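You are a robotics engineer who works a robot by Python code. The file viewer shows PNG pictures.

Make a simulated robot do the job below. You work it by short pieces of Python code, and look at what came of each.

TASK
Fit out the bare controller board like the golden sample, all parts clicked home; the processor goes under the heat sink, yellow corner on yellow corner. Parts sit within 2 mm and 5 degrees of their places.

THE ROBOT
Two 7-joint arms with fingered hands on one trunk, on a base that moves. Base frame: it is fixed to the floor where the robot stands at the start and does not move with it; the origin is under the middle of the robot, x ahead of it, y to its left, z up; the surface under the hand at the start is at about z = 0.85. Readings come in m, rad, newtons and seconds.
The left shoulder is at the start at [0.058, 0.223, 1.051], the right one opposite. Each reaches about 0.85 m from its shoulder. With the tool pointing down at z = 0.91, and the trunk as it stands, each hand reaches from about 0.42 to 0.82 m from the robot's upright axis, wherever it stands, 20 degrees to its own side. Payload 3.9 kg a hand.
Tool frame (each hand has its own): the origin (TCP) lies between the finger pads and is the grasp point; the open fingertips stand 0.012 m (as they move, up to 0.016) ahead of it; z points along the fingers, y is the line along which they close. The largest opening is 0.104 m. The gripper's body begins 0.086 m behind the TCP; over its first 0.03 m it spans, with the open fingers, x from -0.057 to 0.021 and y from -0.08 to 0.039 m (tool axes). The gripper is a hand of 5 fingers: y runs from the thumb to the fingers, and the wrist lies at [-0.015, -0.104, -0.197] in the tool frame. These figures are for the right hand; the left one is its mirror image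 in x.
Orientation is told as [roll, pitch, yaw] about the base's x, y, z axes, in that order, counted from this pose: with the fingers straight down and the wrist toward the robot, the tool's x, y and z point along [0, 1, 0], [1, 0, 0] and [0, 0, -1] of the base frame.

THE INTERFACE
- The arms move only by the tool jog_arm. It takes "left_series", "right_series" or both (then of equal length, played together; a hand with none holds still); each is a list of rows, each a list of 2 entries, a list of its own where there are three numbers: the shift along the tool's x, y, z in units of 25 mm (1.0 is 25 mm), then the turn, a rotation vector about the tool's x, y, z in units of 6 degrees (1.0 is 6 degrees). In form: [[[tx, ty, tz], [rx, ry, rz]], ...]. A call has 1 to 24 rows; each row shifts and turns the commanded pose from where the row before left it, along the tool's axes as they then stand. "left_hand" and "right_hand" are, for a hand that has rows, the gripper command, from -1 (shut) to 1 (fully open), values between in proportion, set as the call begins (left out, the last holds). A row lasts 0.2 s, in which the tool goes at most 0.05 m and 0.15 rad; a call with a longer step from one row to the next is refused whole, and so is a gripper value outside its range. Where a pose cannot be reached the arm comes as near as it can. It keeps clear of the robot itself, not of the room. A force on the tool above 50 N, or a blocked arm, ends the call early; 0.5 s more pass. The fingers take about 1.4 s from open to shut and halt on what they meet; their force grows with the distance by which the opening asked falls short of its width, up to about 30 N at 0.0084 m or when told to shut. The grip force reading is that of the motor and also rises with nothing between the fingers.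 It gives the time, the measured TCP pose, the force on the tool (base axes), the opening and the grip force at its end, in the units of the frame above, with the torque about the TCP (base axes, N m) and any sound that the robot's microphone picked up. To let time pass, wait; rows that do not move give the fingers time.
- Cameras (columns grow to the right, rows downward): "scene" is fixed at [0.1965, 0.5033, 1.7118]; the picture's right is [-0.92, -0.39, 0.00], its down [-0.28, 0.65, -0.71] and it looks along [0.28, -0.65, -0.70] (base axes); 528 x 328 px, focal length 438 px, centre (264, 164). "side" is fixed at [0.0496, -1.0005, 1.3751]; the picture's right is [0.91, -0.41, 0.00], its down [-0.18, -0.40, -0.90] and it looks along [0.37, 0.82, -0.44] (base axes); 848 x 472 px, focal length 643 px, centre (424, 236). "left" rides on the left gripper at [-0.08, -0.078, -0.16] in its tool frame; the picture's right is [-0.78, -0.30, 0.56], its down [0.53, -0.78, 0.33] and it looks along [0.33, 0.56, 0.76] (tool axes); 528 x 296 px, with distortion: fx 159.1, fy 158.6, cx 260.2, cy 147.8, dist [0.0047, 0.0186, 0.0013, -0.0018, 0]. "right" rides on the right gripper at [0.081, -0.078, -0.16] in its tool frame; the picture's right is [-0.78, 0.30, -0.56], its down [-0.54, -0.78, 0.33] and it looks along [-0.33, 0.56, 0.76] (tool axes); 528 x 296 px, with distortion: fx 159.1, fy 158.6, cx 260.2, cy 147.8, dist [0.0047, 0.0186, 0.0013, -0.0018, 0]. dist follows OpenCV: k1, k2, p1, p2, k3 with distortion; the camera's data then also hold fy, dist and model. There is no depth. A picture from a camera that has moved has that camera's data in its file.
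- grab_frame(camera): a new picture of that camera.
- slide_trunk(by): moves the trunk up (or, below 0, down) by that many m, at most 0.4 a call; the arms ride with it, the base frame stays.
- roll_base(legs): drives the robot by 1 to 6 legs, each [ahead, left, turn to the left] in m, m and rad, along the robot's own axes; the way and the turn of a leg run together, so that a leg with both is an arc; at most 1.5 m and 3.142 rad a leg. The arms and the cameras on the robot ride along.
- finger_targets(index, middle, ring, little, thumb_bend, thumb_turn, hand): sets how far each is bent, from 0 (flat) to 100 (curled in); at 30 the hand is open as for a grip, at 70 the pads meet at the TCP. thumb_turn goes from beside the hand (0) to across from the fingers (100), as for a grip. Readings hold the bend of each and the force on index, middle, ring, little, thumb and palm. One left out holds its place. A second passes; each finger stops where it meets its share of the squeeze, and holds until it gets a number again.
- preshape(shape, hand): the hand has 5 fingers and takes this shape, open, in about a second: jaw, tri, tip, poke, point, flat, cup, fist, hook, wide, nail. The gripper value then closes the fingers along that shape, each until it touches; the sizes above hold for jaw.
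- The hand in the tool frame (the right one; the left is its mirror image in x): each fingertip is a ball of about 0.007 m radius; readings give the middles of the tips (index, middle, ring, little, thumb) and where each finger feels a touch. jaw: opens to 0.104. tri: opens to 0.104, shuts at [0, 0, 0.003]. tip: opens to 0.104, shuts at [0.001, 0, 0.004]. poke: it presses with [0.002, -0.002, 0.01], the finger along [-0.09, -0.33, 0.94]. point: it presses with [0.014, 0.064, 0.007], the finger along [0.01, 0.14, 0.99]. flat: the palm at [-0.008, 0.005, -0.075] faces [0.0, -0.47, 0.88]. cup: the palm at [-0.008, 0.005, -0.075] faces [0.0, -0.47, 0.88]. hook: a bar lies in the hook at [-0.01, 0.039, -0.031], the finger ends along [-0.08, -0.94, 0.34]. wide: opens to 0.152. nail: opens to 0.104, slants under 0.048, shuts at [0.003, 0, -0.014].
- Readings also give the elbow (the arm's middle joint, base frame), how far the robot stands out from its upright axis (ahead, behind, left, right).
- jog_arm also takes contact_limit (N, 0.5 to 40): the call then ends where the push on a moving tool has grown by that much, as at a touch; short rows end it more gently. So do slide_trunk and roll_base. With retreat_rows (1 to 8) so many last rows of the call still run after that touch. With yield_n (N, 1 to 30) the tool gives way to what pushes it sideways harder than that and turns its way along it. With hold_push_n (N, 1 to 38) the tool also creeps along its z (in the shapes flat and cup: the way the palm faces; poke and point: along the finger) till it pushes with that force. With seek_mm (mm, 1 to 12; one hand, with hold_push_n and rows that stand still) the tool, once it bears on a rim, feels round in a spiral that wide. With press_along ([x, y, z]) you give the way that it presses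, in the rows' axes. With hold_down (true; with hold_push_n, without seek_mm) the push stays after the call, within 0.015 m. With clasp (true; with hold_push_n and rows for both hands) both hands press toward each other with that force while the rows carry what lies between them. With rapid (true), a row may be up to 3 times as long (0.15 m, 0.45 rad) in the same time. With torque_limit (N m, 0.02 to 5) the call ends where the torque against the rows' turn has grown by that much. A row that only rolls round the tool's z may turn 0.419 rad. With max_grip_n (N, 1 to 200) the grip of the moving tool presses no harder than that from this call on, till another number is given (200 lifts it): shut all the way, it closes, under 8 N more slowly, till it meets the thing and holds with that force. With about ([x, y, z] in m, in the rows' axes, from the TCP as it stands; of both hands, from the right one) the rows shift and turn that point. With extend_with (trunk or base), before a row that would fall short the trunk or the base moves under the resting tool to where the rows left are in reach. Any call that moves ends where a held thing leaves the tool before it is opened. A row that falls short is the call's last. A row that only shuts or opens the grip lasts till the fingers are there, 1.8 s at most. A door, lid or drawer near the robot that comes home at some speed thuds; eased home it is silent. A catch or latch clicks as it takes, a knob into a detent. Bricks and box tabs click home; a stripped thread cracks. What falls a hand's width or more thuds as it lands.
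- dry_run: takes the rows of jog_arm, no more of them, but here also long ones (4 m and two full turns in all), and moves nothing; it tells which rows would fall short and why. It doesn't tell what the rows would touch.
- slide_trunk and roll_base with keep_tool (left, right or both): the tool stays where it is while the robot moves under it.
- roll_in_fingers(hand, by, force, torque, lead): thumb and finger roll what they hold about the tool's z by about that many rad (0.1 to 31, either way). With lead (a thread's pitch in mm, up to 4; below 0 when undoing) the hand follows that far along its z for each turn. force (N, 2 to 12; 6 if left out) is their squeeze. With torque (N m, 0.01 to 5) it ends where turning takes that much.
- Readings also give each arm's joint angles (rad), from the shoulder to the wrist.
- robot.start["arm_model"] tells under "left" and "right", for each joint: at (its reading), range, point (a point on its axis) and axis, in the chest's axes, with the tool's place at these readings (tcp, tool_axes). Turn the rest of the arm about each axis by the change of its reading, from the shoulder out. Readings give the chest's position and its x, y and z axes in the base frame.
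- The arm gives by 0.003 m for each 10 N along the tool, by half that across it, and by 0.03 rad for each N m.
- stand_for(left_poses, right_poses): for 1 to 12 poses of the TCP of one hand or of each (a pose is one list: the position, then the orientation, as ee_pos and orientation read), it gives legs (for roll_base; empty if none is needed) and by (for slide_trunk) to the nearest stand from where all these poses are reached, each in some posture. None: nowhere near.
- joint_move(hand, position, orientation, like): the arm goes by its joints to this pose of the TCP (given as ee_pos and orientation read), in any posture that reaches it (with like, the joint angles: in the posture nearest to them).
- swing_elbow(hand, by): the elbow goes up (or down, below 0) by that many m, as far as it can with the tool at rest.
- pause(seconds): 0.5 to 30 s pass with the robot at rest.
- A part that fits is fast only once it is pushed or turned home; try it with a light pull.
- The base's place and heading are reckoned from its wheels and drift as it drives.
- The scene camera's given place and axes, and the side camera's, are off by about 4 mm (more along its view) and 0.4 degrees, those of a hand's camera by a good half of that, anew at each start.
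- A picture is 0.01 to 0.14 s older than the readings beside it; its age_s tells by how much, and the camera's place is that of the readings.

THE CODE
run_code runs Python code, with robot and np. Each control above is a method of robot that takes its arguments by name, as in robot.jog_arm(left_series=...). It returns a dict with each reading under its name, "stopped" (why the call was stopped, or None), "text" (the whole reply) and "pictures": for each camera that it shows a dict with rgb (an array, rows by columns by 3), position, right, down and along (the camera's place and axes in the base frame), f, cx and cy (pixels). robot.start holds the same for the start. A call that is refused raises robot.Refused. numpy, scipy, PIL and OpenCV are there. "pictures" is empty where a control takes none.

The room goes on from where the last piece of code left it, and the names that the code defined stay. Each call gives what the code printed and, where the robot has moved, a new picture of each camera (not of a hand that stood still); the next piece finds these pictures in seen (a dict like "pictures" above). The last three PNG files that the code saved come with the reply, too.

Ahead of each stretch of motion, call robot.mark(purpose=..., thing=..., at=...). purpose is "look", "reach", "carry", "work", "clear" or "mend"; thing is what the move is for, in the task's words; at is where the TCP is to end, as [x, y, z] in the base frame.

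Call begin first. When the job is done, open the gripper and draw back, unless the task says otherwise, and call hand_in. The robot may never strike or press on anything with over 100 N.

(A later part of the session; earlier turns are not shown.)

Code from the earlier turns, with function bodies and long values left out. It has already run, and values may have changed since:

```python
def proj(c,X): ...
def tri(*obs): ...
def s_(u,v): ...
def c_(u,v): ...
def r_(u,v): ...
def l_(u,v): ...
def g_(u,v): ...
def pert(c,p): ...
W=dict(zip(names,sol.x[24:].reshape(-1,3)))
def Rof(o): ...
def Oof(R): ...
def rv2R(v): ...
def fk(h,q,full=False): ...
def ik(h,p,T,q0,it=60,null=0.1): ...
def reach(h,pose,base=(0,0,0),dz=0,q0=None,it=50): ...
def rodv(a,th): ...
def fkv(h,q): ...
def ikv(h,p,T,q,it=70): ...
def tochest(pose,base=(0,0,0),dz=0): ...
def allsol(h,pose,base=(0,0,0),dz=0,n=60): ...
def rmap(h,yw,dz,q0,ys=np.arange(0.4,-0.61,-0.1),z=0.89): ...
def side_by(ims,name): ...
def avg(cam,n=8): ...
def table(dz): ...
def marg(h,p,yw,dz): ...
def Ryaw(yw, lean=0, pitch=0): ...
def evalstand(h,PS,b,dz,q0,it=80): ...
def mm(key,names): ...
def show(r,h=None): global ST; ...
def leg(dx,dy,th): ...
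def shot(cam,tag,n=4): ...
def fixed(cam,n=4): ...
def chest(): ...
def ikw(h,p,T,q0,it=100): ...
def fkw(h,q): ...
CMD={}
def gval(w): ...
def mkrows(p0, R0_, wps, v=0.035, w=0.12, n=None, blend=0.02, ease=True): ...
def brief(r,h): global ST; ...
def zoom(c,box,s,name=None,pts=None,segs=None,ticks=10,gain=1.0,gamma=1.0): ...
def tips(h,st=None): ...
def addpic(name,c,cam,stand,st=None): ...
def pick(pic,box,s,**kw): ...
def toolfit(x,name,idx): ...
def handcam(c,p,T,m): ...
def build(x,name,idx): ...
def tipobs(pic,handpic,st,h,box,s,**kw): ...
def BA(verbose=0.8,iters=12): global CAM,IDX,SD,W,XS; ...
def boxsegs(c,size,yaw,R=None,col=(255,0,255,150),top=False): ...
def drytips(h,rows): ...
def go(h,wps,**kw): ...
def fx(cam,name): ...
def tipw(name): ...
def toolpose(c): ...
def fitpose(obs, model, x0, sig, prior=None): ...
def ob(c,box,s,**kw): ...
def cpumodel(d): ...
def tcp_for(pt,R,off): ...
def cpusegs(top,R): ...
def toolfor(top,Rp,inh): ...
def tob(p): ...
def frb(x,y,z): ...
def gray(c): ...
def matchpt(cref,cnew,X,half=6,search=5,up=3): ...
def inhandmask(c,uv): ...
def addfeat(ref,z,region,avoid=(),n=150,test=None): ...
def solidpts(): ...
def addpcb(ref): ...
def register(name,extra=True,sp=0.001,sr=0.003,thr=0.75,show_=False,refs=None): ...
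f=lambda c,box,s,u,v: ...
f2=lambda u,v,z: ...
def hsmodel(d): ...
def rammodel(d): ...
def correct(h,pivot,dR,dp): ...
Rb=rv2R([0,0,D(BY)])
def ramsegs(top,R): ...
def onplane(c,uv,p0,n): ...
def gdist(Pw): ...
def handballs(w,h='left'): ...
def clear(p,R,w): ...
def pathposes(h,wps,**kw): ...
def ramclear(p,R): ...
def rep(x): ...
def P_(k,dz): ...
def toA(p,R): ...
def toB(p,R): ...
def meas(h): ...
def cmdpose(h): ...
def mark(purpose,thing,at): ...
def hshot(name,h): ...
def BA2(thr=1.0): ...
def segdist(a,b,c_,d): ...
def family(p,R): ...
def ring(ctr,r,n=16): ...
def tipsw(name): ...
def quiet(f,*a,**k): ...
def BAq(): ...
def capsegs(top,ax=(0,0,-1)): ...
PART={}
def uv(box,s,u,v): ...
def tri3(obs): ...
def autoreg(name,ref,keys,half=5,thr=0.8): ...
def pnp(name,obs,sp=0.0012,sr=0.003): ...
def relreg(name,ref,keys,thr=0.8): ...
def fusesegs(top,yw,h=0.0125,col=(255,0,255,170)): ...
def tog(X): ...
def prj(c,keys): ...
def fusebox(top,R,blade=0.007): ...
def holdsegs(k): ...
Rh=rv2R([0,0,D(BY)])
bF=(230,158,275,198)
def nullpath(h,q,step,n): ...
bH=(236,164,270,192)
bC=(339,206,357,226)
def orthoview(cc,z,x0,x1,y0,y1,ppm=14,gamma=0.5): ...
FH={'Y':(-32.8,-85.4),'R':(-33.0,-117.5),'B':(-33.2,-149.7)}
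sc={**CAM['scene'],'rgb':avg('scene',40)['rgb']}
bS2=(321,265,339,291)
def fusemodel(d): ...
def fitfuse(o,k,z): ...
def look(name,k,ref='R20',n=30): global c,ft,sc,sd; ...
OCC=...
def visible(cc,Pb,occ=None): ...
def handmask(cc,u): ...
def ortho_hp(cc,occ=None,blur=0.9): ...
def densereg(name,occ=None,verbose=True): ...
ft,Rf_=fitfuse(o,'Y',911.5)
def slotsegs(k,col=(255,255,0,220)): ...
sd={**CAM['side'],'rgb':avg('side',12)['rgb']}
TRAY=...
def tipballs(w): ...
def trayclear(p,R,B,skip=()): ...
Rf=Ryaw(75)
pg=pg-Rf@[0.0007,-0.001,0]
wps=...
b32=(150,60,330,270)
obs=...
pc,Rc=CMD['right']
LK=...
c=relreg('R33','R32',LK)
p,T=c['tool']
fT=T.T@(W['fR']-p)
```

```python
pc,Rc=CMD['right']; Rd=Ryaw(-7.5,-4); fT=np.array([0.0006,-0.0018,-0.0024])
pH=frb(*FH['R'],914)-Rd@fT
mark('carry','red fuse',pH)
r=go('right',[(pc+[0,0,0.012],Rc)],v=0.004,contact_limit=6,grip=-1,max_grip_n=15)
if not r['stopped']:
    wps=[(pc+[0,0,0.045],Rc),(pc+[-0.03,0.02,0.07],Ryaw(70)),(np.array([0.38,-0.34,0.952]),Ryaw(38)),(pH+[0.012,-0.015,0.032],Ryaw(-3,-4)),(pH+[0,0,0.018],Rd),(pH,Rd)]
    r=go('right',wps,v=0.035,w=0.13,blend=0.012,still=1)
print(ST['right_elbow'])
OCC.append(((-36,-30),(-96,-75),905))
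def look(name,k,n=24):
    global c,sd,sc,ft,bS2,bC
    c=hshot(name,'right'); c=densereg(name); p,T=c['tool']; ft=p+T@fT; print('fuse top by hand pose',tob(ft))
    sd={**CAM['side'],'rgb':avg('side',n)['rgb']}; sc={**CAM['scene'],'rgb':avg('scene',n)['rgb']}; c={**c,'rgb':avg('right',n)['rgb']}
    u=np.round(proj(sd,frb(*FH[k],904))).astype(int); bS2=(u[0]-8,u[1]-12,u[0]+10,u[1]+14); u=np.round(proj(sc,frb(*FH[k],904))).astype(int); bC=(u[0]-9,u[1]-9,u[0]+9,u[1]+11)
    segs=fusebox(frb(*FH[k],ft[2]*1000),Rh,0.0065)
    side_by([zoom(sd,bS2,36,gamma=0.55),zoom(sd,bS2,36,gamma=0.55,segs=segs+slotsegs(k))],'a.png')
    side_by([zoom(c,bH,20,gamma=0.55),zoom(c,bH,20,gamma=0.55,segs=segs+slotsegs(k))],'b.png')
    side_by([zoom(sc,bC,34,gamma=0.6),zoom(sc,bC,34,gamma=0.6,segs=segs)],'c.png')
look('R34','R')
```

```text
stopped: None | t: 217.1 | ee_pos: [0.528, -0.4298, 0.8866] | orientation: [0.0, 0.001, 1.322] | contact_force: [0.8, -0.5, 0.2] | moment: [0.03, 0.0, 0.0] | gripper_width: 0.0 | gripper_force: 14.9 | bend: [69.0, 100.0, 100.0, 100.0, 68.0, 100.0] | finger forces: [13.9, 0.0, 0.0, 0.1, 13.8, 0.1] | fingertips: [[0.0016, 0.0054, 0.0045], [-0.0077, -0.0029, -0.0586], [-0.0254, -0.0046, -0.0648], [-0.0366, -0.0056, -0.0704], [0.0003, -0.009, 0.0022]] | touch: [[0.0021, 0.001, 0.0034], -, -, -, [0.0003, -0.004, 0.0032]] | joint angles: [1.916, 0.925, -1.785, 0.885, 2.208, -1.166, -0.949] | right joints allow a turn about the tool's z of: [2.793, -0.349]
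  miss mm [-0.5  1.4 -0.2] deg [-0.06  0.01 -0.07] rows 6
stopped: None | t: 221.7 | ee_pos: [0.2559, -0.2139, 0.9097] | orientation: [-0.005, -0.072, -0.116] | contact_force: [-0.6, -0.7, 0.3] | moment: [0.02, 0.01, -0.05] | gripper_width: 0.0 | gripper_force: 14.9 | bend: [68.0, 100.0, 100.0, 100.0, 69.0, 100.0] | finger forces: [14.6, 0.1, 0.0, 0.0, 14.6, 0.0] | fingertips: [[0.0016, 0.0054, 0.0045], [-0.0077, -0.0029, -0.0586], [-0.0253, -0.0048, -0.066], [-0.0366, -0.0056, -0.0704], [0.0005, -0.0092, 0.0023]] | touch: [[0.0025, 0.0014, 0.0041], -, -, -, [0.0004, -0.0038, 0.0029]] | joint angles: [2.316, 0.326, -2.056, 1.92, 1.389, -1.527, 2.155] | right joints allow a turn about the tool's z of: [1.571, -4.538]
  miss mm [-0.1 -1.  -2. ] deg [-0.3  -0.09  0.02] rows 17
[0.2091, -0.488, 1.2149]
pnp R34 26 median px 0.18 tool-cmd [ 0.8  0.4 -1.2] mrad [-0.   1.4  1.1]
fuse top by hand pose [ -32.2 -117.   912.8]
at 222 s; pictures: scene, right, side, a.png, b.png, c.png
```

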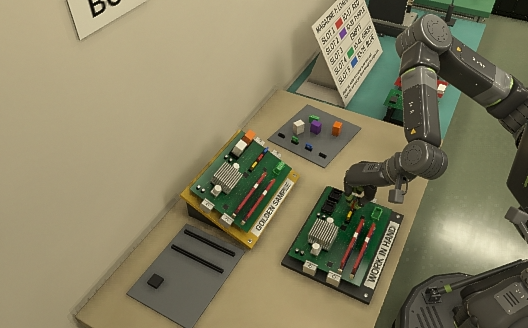

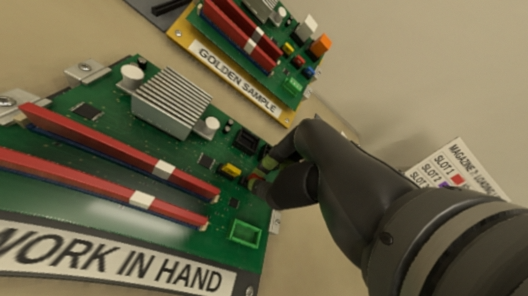

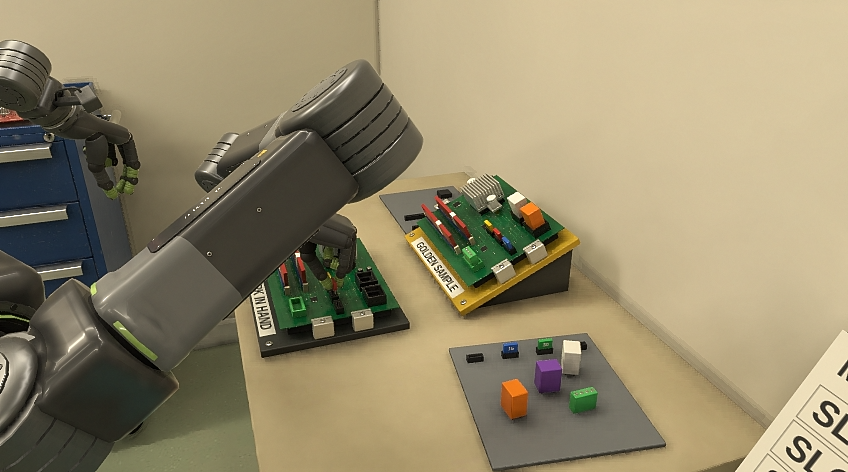

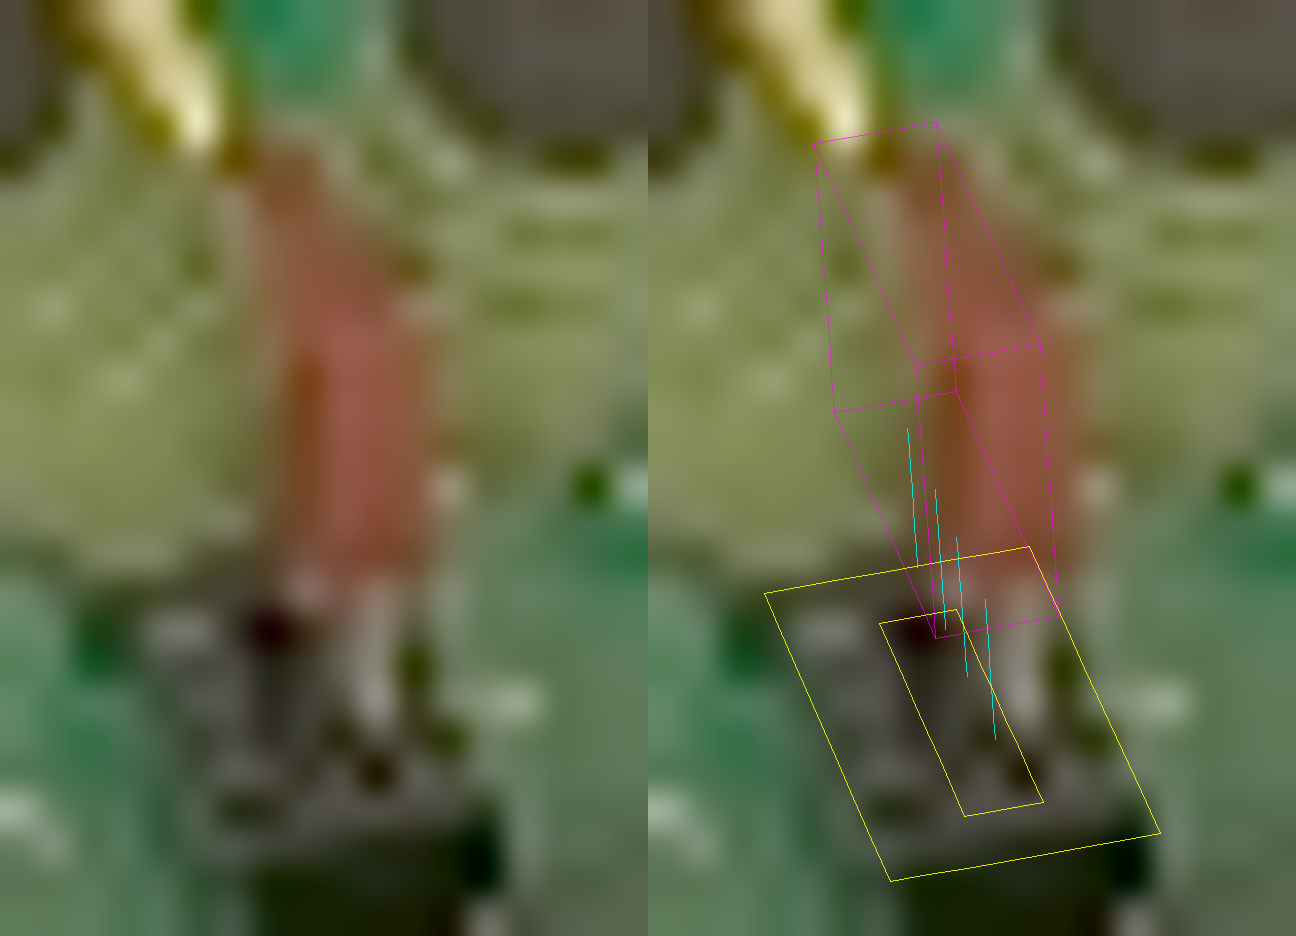

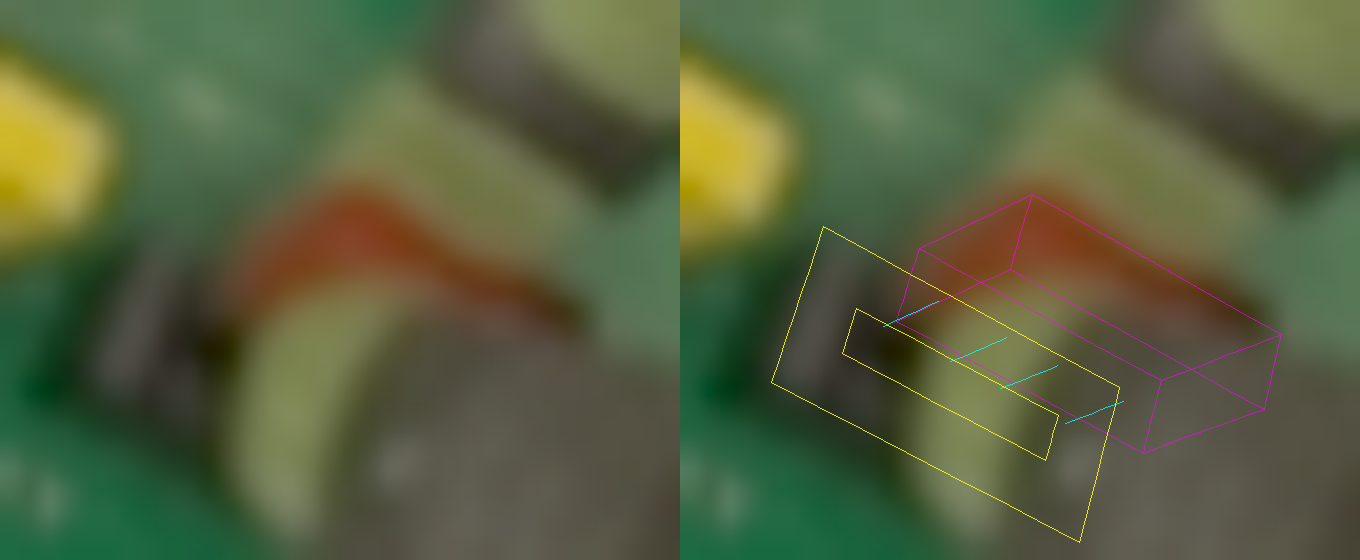

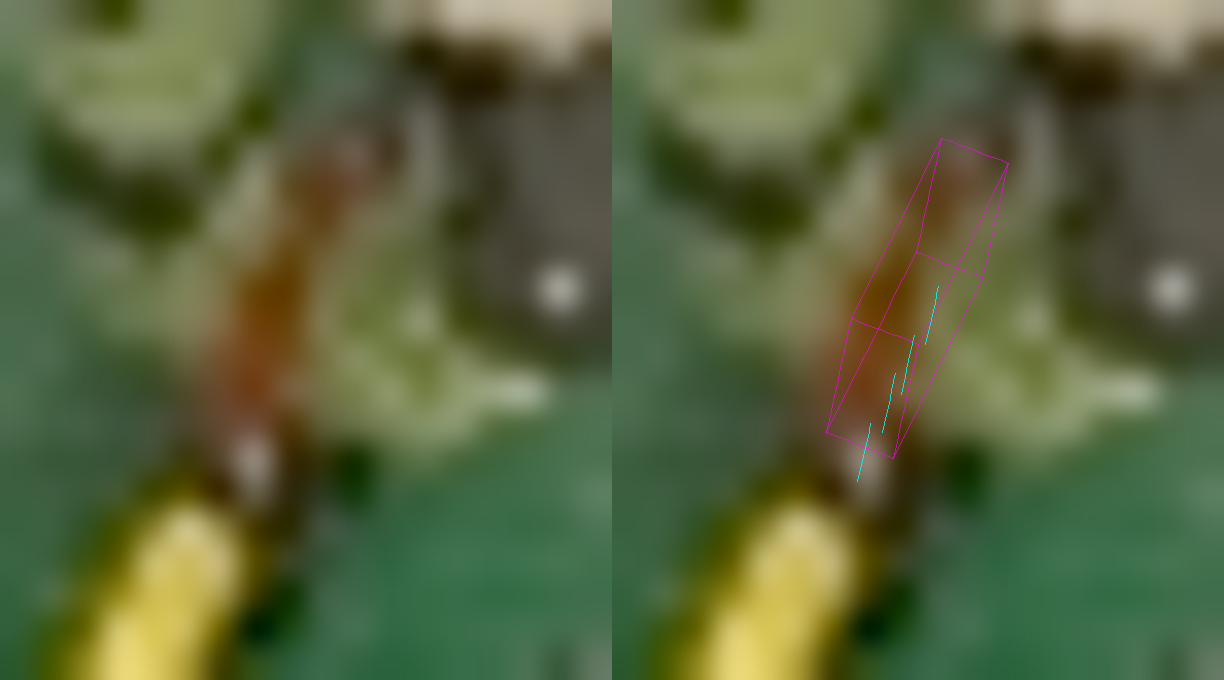

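```python
def fusemodel(d):
    L,t,h=d
    return dict(tF=np.array([0,L/2,0]),tN=np.array([0,-L/2,0]),bN=np.array([0,-L/2,-h]),bF=np.array([0,L/2,-h]),tFp=np.array([t/2,L/2,0]),bFp=np.array([t/2,L/2,-h]),bFm=np.array([-t/2,L/2,-h]),tNp=np.array([t/2,-L/2,0]),blN=np.array([0,-0.0072,-h-0.0065]),blF=np.array([0,0.0072,-h-0.0045]))
o=ob(sd,bS2,36,tF=(262,138),tN=(362,330),bN=(368,592),blN=(375,728))+ob(c,bH,20,tFp=(360,172),bFp=(240,240),bFm=(222,312),tNp=(592,312))+ob(sc,bC,34,bF=(243,440),blF=(252,468),tN=(350,140))
ft,Rf_=fitfuse(o,'R',913)
segs=fusebox(ft,Rf_,0.0065)+slotsegs('R')+fusebox(frb(*FH['Y'],903.8),Rh,0)
side_by([zoom(sd,(bS2[0]-4,bS2[1]-6,bS2[2],bS2[3]),22,gamma=0.55,segs=segs),zoom(c,(218,158,270,192),14,gamma=0.55,segs=segs)],'a.png')
```

```text
res [[-0.1, -0.3], [-0.0, 0.1], [0.0, 0.5], [-0.4, 0.0], [-0.5, 0.1], [0.1, -0.0], [0.0, -0.0], [0.6, -0.1], [-0.1, 0.0], [-0.2, -0.3], [-0.2, 0.1]]
sd [ 0.2  0.3  0.3 34.5 25.3 20.4  0.2  0.2  0.2]
top [ -31.7 -117.1  913. ] rot [-1.9  2.4  0.3] tips [ -32.5 -110.6  893.8] [ -32.5 -125.   894.3] mid [ 0.5 -0.3  3. ]
at 222 s; pictures: a.png
```

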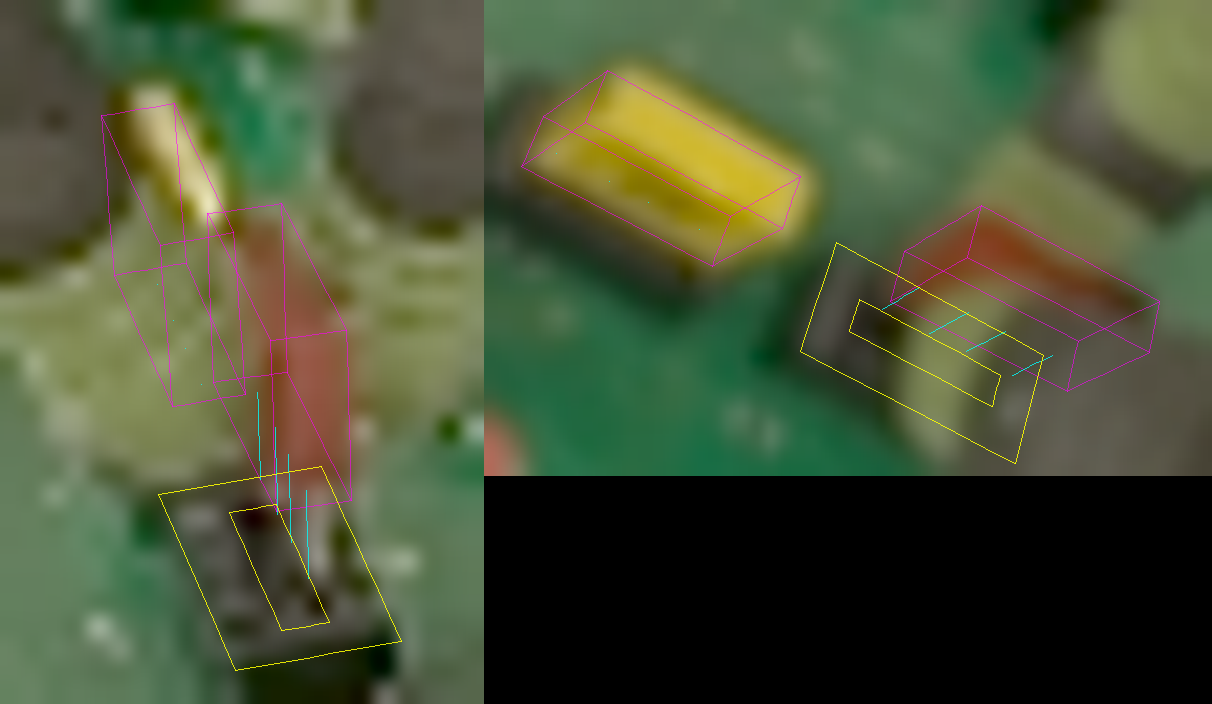

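```python
tip=ft+Rf_@[0,0,-0.019]
pc,Rc=correct('right',tip,rv2R(Rb@np.radians([0.8,-1.0,0])),Rb@[-0.0007,0.0001,-0.001])
mark('work','red fuse',pc-[0,0,0.008])
r=go('right',[(pc,Rc),(pc-[0,0,0.0125],Rc)],v=0.0018,w=0.02,blend=0.0003,contact_limit=8)
c=hshot('R35','right'); c=densereg('R35'); p,T=c['tool']; print('fuse top by hand',tob(p+T@fT))
sd={**CAM['side'],'rgb':avg('side',12)['rgb']}
segs=fusebox(frb(*FH['R'],904.3),Rh)
side_by([zoom(sd,bS2,28,gamma=0.6,segs=segs),zoom(c,bH,20,gamma=0.55,segs=segs)],'b.png')
```

```text
stopped: stopped in row 10 (right hand): the force on the tool changed by as much as was asked; the commanded pose now lies on the row's line, as far along as the tool got | t: 224.1 | ee_pos: [0.2572, -0.2118, 0.9063] | orientation: [0.013, -0.091, -0.118] | contact_force: [-0.2, 2.0, 2.0] | moment: [-0.04, 0.03, 0.01] | gripper_width: 0.0 | gripper_force: 14.6 | bend: [68.0, 100.0, 100.0, 100.0, 68.0, 100.0] | finger forces: [14.3, 0.0, 0.1, 0.0, 14.9, 0.0] | fingertips: [[0.0016, 0.0054, 0.0045], [-0.0077, -0.0029, -0.0586], [-0.0253, -0.0048, -0.066], [-0.0366, -0.0056, -0.0704], [0.0009, -0.0085, 0.0025]] | touch: [[0.0015, 0.0009, 0.0043], -, -, -, [0.0011, -0.0039, 0.0032]] | joint angles: [2.306, 0.326, -2.061, 1.939, 1.354, -1.525, 2.196] | right joints allow a turn about the tool's z of: [1.571, -4.538] | stopped in row 10 (right hand): the force on the tool changed by as much as was asked; the commanded pose now lies on the row's line, as far along as the tool got
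  miss mm [2.3 1.2 8.1] deg [-0.12 -0.23 -0.02] rows 11
  cmd now [ 0.2588 -0.2158  0.9049] [ 0.84 -4.97 -7.56]
pnp R35 27 median px 0.25 tool-cmd [1.2 1.5 1.3] mrad [-0.1  0.4  3.5]
fuse top by hand [ -32.5 -116.2  908.3]
at 224 s; pictures: scene, right, side, b.png
```

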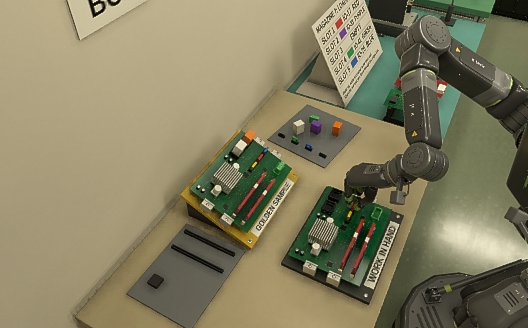

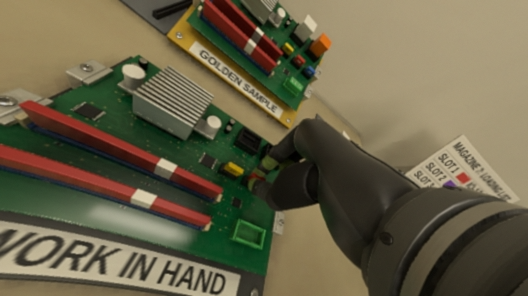

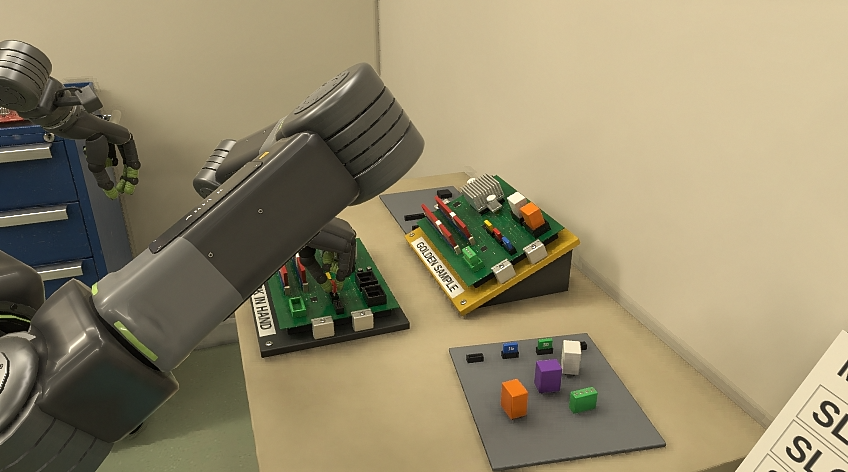

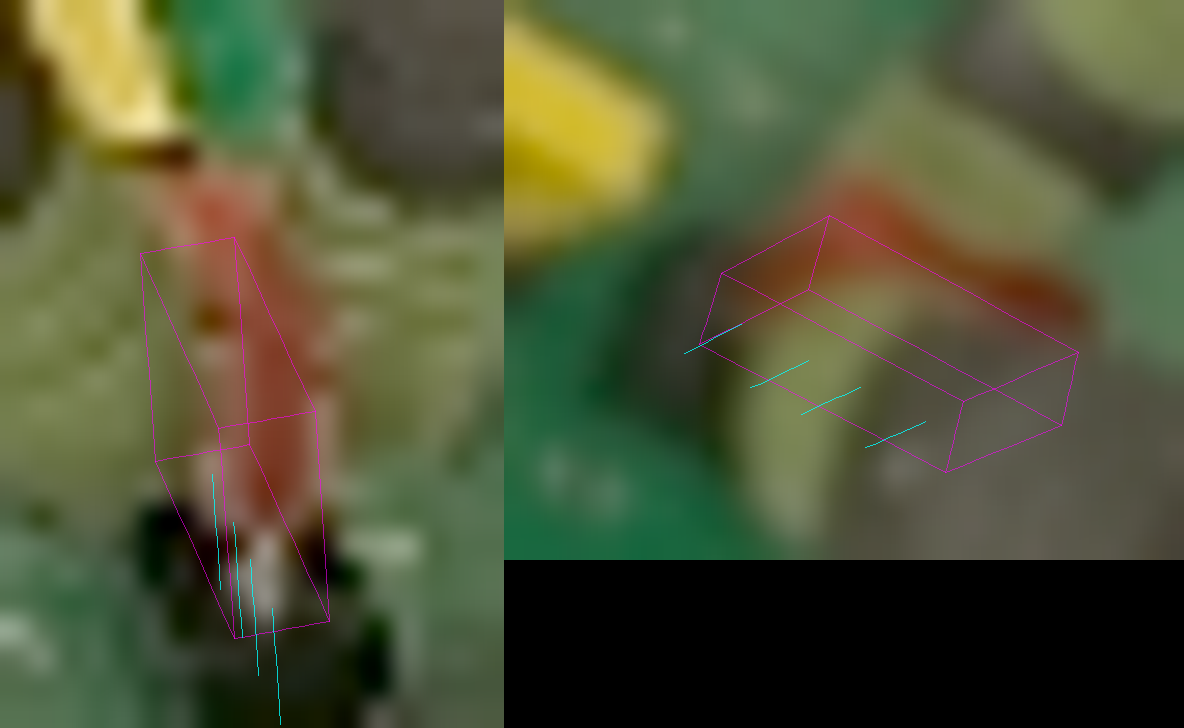

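```python
pc,Rc=correct('right',frb(-32.5,-116.2,906),rv2R(Rb@np.radians([3.0,0,0])),Rb@[0,0.0005,0.0005])
r=go('right',[(pc,Rc),(pc-[0,0,0.011],Rc)],v=0.0018,w=0.03,blend=0.0003,contact_limit=10)
c=hshot('R36','right'); c=densereg('R36'); p,T=c['tool']; print('fuse top by hand',tob(p+T@fT))
sd={**CAM['side'],'rgb':avg('side',12)['rgb']}
side_by([zoom(sd,bS2,28,gamma=0.6,segs=segs),zoom(c,bH,20,gamma=0.55,segs=segs)],'b.png')
```

```text
stopped: stopped in row 9 (right hand): the force on the tool changed by as much as was asked; the commanded pose now lies on the row's line, as far along as the tool got | t: 226.5 | ee_pos: [0.2563, -0.2135, 0.9022] | orientation: [0.066, -0.089, -0.124] | contact_force: [-1.0, -0.3, -1.6] | moment: [-0.04, 0.01, 0.0] | gripper_width: 0.0 | gripper_force: 15.1 | bend: [69.0, 100.0, 100.0, 100.0, 68.0, 100.0] | finger forces: [13.8, 0.0, 0.0, 0.0, 14.3, 0.0] | fingertips: [[0.0016, 0.0054, 0.0045], [-0.0077, -0.0029, -0.0586], [-0.0253, -0.0048, -0.066], [-0.0366, -0.0056, -0.0704], [0.0009, -0.0098, 0.0028]] | touch: [[0.0029, 0.0003, 0.0041], -, -, -, [0.0012, -0.0035, 0.003]] | joint angles: [2.297, 0.354, -2.058, 1.977, 1.311, -1.508, 2.248] | right joints allow a turn about the tool's z of: [1.571, -4.712] | heard: snap | stopped in row 9 (right hand): the force on the tool changed by as much as was asked; the commanded pose now lies on the row's line, as far along as the tool got
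  miss mm [ 0.9 -0.9  8. ] deg [-0.1  -0.23 -0.1 ] rows 10
  cmd now [ 0.2591 -0.215   0.9026] [ 3.84 -4.86 -7.81]
pnp R36 27 median px 0.26 tool-cmd [0.4 0.2 0.1] mrad [0.7 1.9 0.5]
fuse top by hand [ -33.  -117.   904.9]
at 226 s; pictures: scene, right, side, b.png
```

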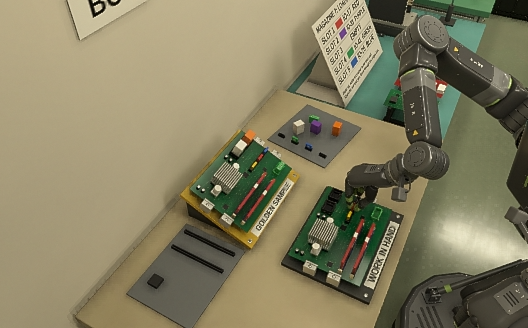

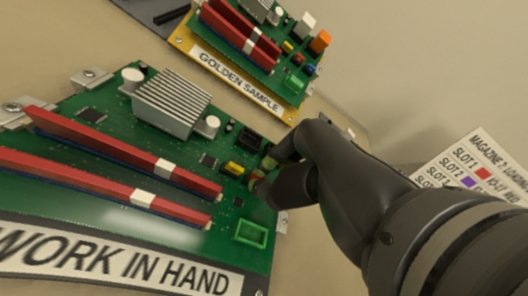

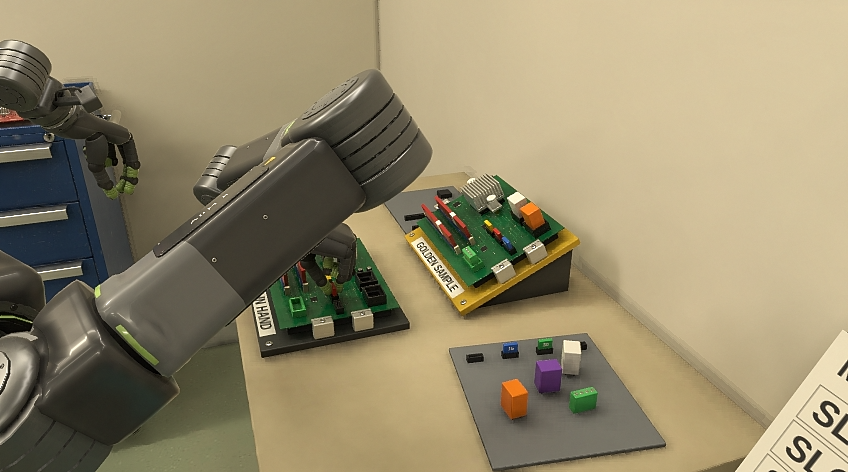

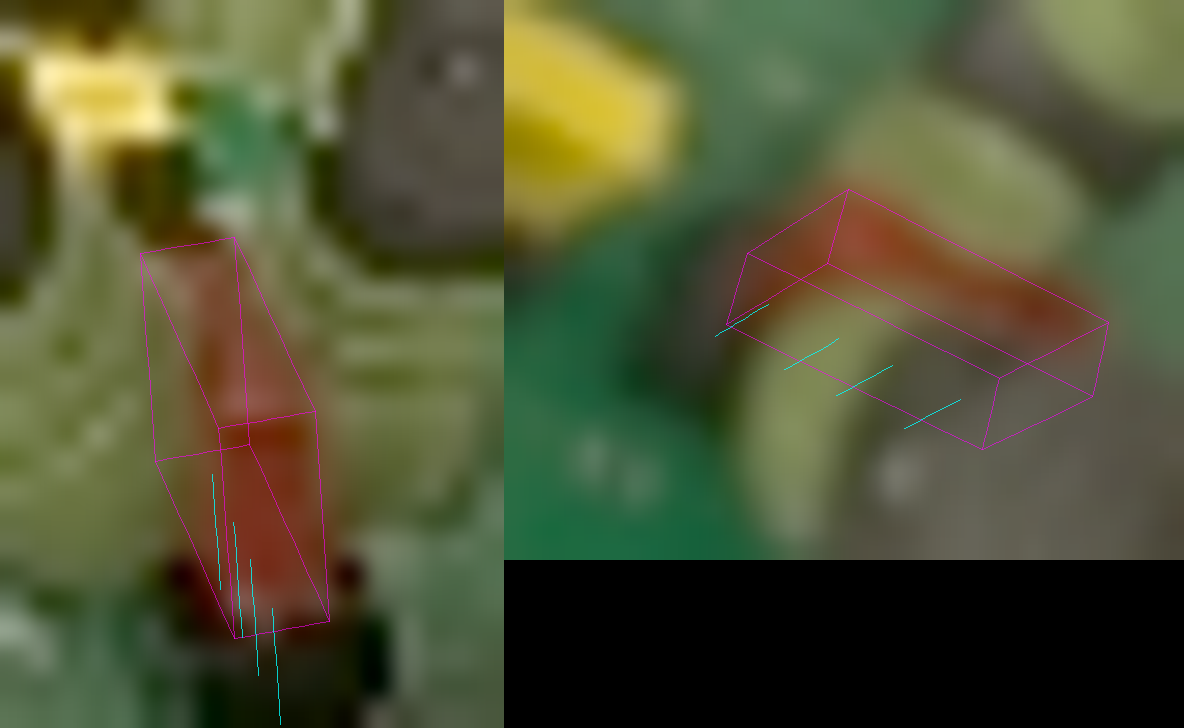

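```python
pc,Rc=CMD['right']
mark('work','red fuse (light pull)',pc)
r=go('right',[(pc+[0,0,0.0018],Rc)],n=2,still=2)
sd={**CAM['side'],'rgb':avg('side',8)['rgb']}; zoom(sd,bS2,20,'b.png',gamma=0.6,segs=segs)
del TRAY['fR']
pc,Rc=CMD['right']; Rf=Ryaw(75.5); pg=np.r_[W['fB'][:2],W['fB'][2]-0.0018]-Rf@[0.0007,-0.0012,0]
print(trayclear(pg,Rf,tipballs(0.018),('fB',)))
wps=[(pc+[0.003,-0.003,0.04],Rc),(pc+[0.03,-0.04,0.05],Ryaw(8)),(np.array([0.375,-0.365,0.95]),Ryaw(58)),(pg+[-0.006,0.004,0.055],Rf),(pg+[0,0,0.035],Rf),(pg+[0,0,0.0005],Rf)]
go('right',wps,v=0.04,w=0.13,dry=True)
```

```text
stopped: None | t: 227.4 | ee_pos: [0.2562, -0.2136, 0.9027] | orientation: [0.066, -0.089, -0.124] | contact_force: [-0.6, -0.4, -6.3] | mean force: [0.29, -0.12, -4.66] | moment: [-0.02, -0.03, 0.02] | gripper_width: 0.0 | gripper_force: 15.5 | bend: [69.0, 100.0, 100.0, 100.0, 68.0, 100.0] | finger forces: [13.5, 0.1, 0.0, 0.0, 13.3, 0.0] | fingertips: [[0.0016, 0.0054, 0.0045], [-0.0077, -0.0029, -0.0586], [-0.0253, -0.0048, -0.066], [-0.0366, -0.0056, -0.0704], [0.0009, -0.0098, 0.0028]] | touch: [[0.0016, 0.0012, 0.0045], -, -, -, [0.0018, -0.0035, 0.003]] | joint angles: [2.297, 0.354, -2.056, 1.981, 1.311, -1.51, 2.25] | right joints allow a turn about the tool's z of: [1.571, -4.712]
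  miss mm [ 0.6 -1.2 -1.7] deg [-0.09 -0.23 -0.11] rows 4
{'white': 34.5, 'purple': 27.8, 'orange': 57.1, 'plug': 82.1, 'fG': 27.2}
every row is in reach
right fingertips at the last pose, as now bent (base frame): [[0.435, -0.402, 0.871], [0.443, -0.412, 0.933], [0.459, -0.417, 0.941], [0.47, -0.422, 0.945], [0.433, -0.416, 0.872]]
at 227 s; pictures: scene, side, b.png
```

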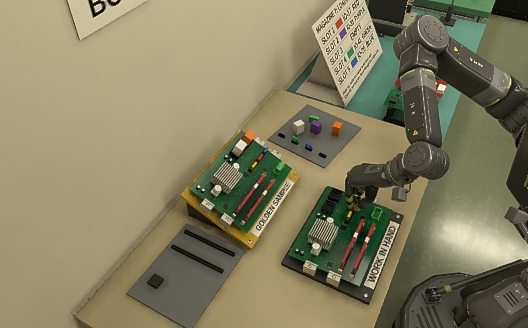

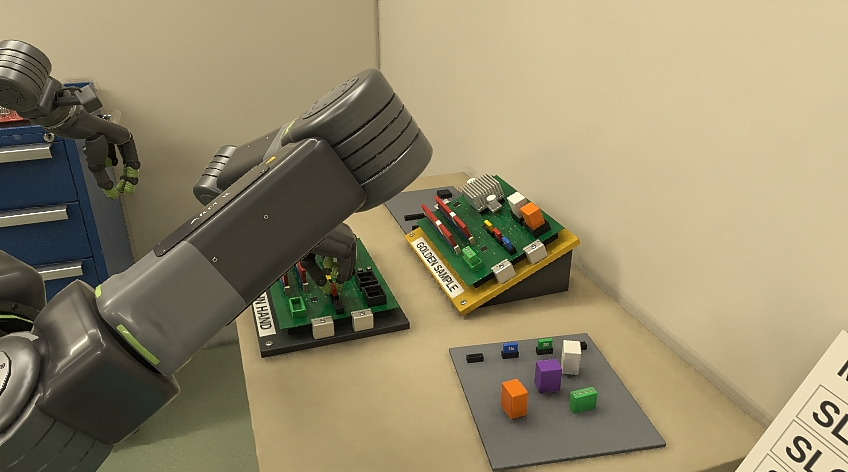

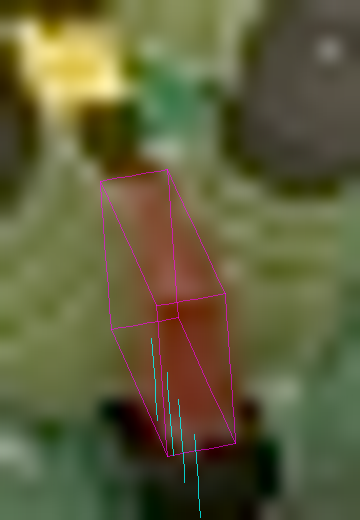

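```python
mark('clear','red fuse',pc+[0,0,0.04])
r=go('right',[(pc+[0,0,-0.001],Rc)],n=2,grip=gval(0.018),still=1)
mark('reach','blue fuse',pg)
r=go('right',wps,v=0.04,w=0.13,blend=0.015,still=1)
c=hshot('R37','right')
b37=(170,40,370,290)
zoom(c,b37,5,'a.png',gamma=0.85,pts={**prj(c,['fG','tr1','white','purple','gscrR','gclR1','gclR2','gorange','gwhite','gnutR']),**tipsw('R37')},segs=fusesegs(W['fB'],76)+[(PART[k]['X'][i],PART[k]['X'][(i+1)%4]) for k in('white','purple') for i in range(4)])
```

```text
stopped: None | t: 230.2 | ee_pos: [0.2562, -0.2134, 0.904] | orientation: [0.069, -0.089, -0.124] | contact_force: [-0.4, -0.5, 0.0] | moment: [-0.01, -0.01, 0.02] | gripper_width: 0.0185 | gripper_force: 0.0 | bend: [62.0, 93.0, 95.0, 96.0, 63.0, 100.0] | finger forces: [0.0, 0.0, 0.0, 0.0, 0.0, 0.0] | fingertips: [[0.0004, 0.0155, 0.0033], [-0.0084, -0.0035, -0.0481], [-0.0245, -0.0068, -0.0548], [-0.0359, -0.0082, -0.0614], [-0.0002, -0.0176, 0.0028]] | joint angles: [2.297, 0.356, -2.054, 1.977, 1.312, -1.51, 2.244] | right joints allow a turn about the tool's z of: [1.571, -4.712]
  miss mm [ 0.6 -1.   0.6] deg [ 0.08 -0.25 -0.09] rows 3
stopped: None | t: 234.4 | ee_pos: [0.4357, -0.4073, 0.8739] | orientation: [0.006, -0.002, 1.331] | contact_force: [-1.0, -1.0, 0.2] | moment: [0.02, 0.03, -0.01] | gripper_width: 0.0185 | gripper_force: 0.0 | bend: [62.0, 93.0, 95.0, 96.0, 63.0, 100.0] | finger forces: [0.0, 0.0, 0.0, 0.1, 0.0, 0.1] | fingertips: [[0.0004, 0.0155, 0.0033], [-0.0093, -0.0037, -0.0469], [-0.0245, -0.0068, -0.0548], [-0.0359, -0.0082, -0.0614], [-0.0002, -0.0176, 0.0028]] | joint angles: [2.011, 1.136, -1.888, 1.452, 2.059, -0.967, -0.63] | right joints allow a turn about the tool's z of: [3.665, -1.571]
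  miss mm [-0.1  0.  -1.2] deg [ 0.2   0.3  -0.05] rows 17
at 234 s; pictures: scene, right, side, a.png
```

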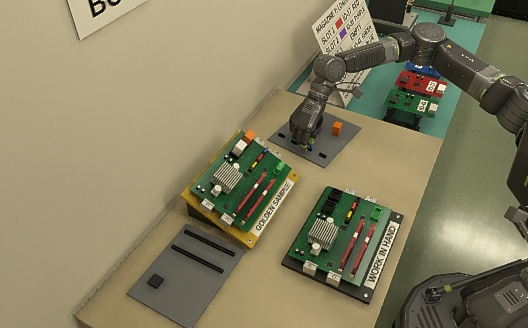

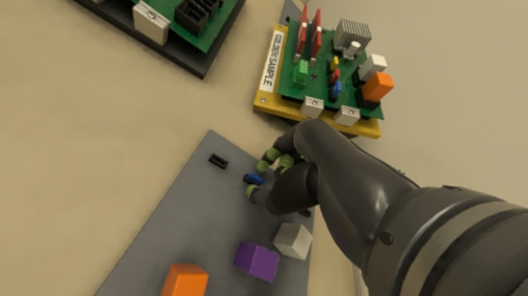

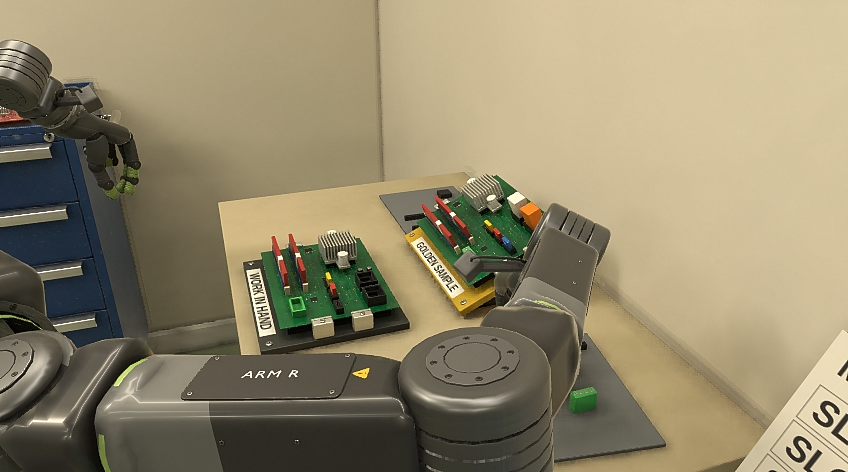

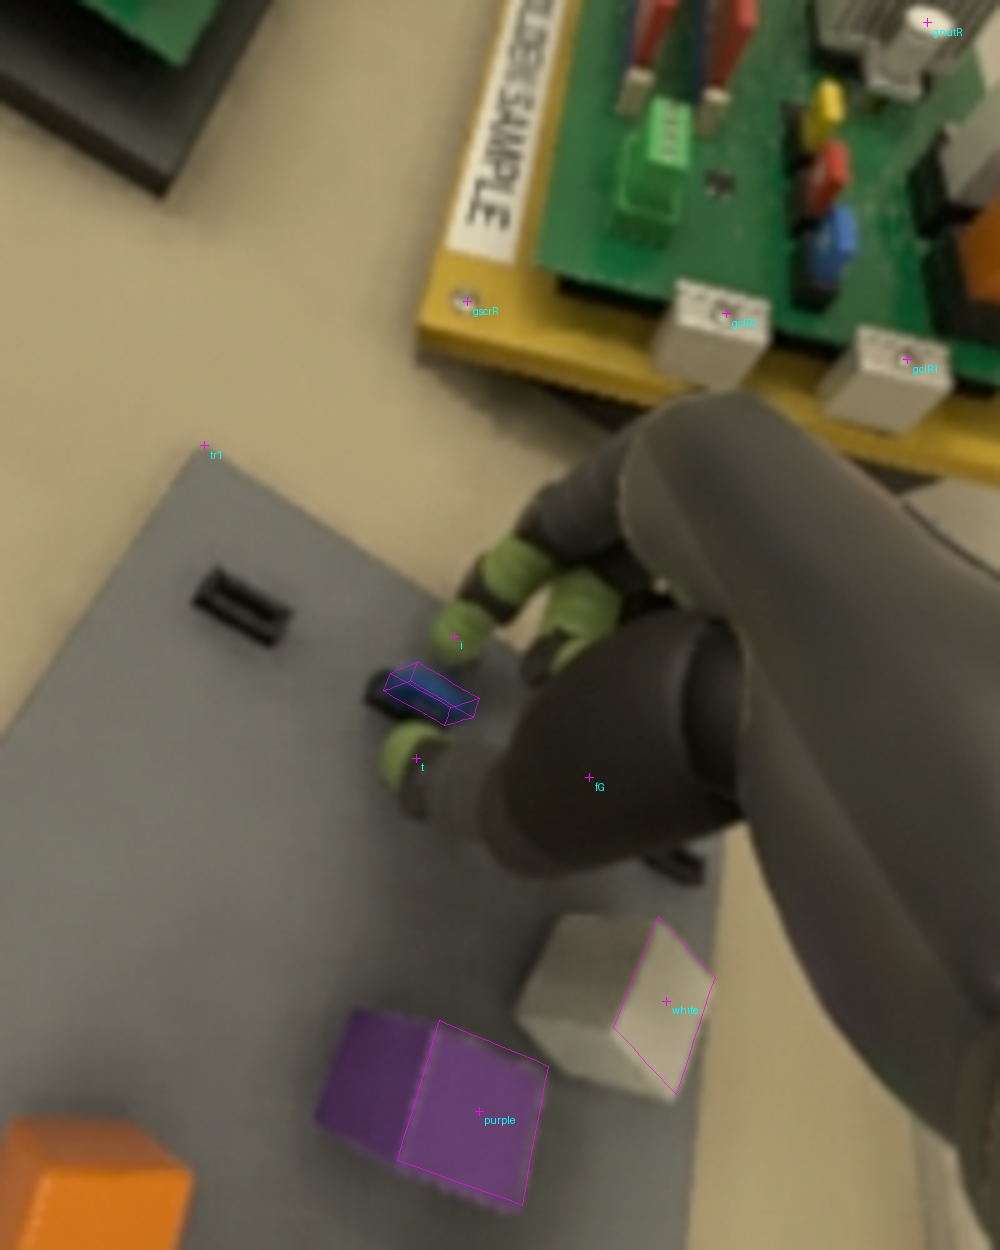

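```python
obs=[(W[k],uv(b37,5,*u)) for k,u in dict(tr1=(201,446),gscrR=(465,301),gclR2=(724,313),gclR1=(906,359),gnutR=(927,22),white=(663,1006),purple=(474,1116),fB=(440,686)).items()]
c=pnp('R37',obs); p,T=c['tool']; f0=T.T@(W['fB']-p); print('fuse top in tool',np.round(f0*1000,1))
d=np.clip(f0-np.array([0.0008,-0.0016,-0.0022]),-0.0015,0.0015); print(d)
pc,Rc=CMD['right']
r=go('right',[(pc+Rc@d,Rc)],n=1,grip=-1,max_grip_n=7,still=4)
c=hshot('R38','right')
LK=['tr1','gscrR','gclR1','gclR2','gorange','gwhite','gnutR','baseFR','pcbFR']+[PART[k]['X'][i] for k in('white','purple') for i in range(4)]
c=relreg('R38','R37',LK); p,T=c['tool']; fT=T.T@(W['fB']-p); print('fuse top in tool',np.round(fT*1000,1))
side_by([zoom(c,bF,16,gamma=0.7,pts=tipsw('R38'),segs=fusesegs(W['fB'],76)),zoom(c,bF,16,gamma=0.7)],'a.png')
```

```text
pnp R37 8 median px 0.12 tool-cmd [ 1.1  0.6 -0.6] mrad [0.1 0.  0.5]
fuse top in tool [ 1.7 -2.1 -1.9]
[ 0.0009 -0.0005  0.0003]
stopped: None | t: 235.9 | ee_pos: [0.4353, -0.4062, 0.8734] | orientation: [0.006, 0.0, 1.331] | contact_force: [0.4, 0.1, 1.1] | mean force: [-0.06, 0.02, 0.34] | moment: [-0.02, -0.01, 0.0] | gripper_width: 0.0023 | gripper_force: 6.7 | bend: [69.0, 96.0, 98.0, 99.0, 69.0, 100.0] | finger forces: [5.5, 0.1, 0.0, 0.1, 6.2, 0.0] | fingertips: [[0.0017, 0.0069, 0.0042], [-0.0092, -0.0038, -0.0525], [-0.0233, -0.007, -0.0589], [-0.036, -0.0078, -0.0669], [-0.0003, -0.0091, 0.0026]] | touch: [[0.0025, 0.0018, 0.0032], -, -, -, [0.0006, -0.0031, 0.0029]] | joint angles: [2.012, 1.138, -1.888, 1.459, 2.056, -0.965, -0.627] | right joints allow a turn about the tool's z of: [3.665, -1.571]
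  miss mm [ 0.5  1.4 -1.4] deg [ 0.09  0.33 -0.05] rows 5
pnp R38 6 median px 0.28 tool-cmd [ 0.6  0.6 -0.3] mrad [ 0.5 -1.1 -0.1]
fuse top in tool [ 0.3 -1.5 -1.9]
at 236 s; pictures: scene, right, side, a.png
```

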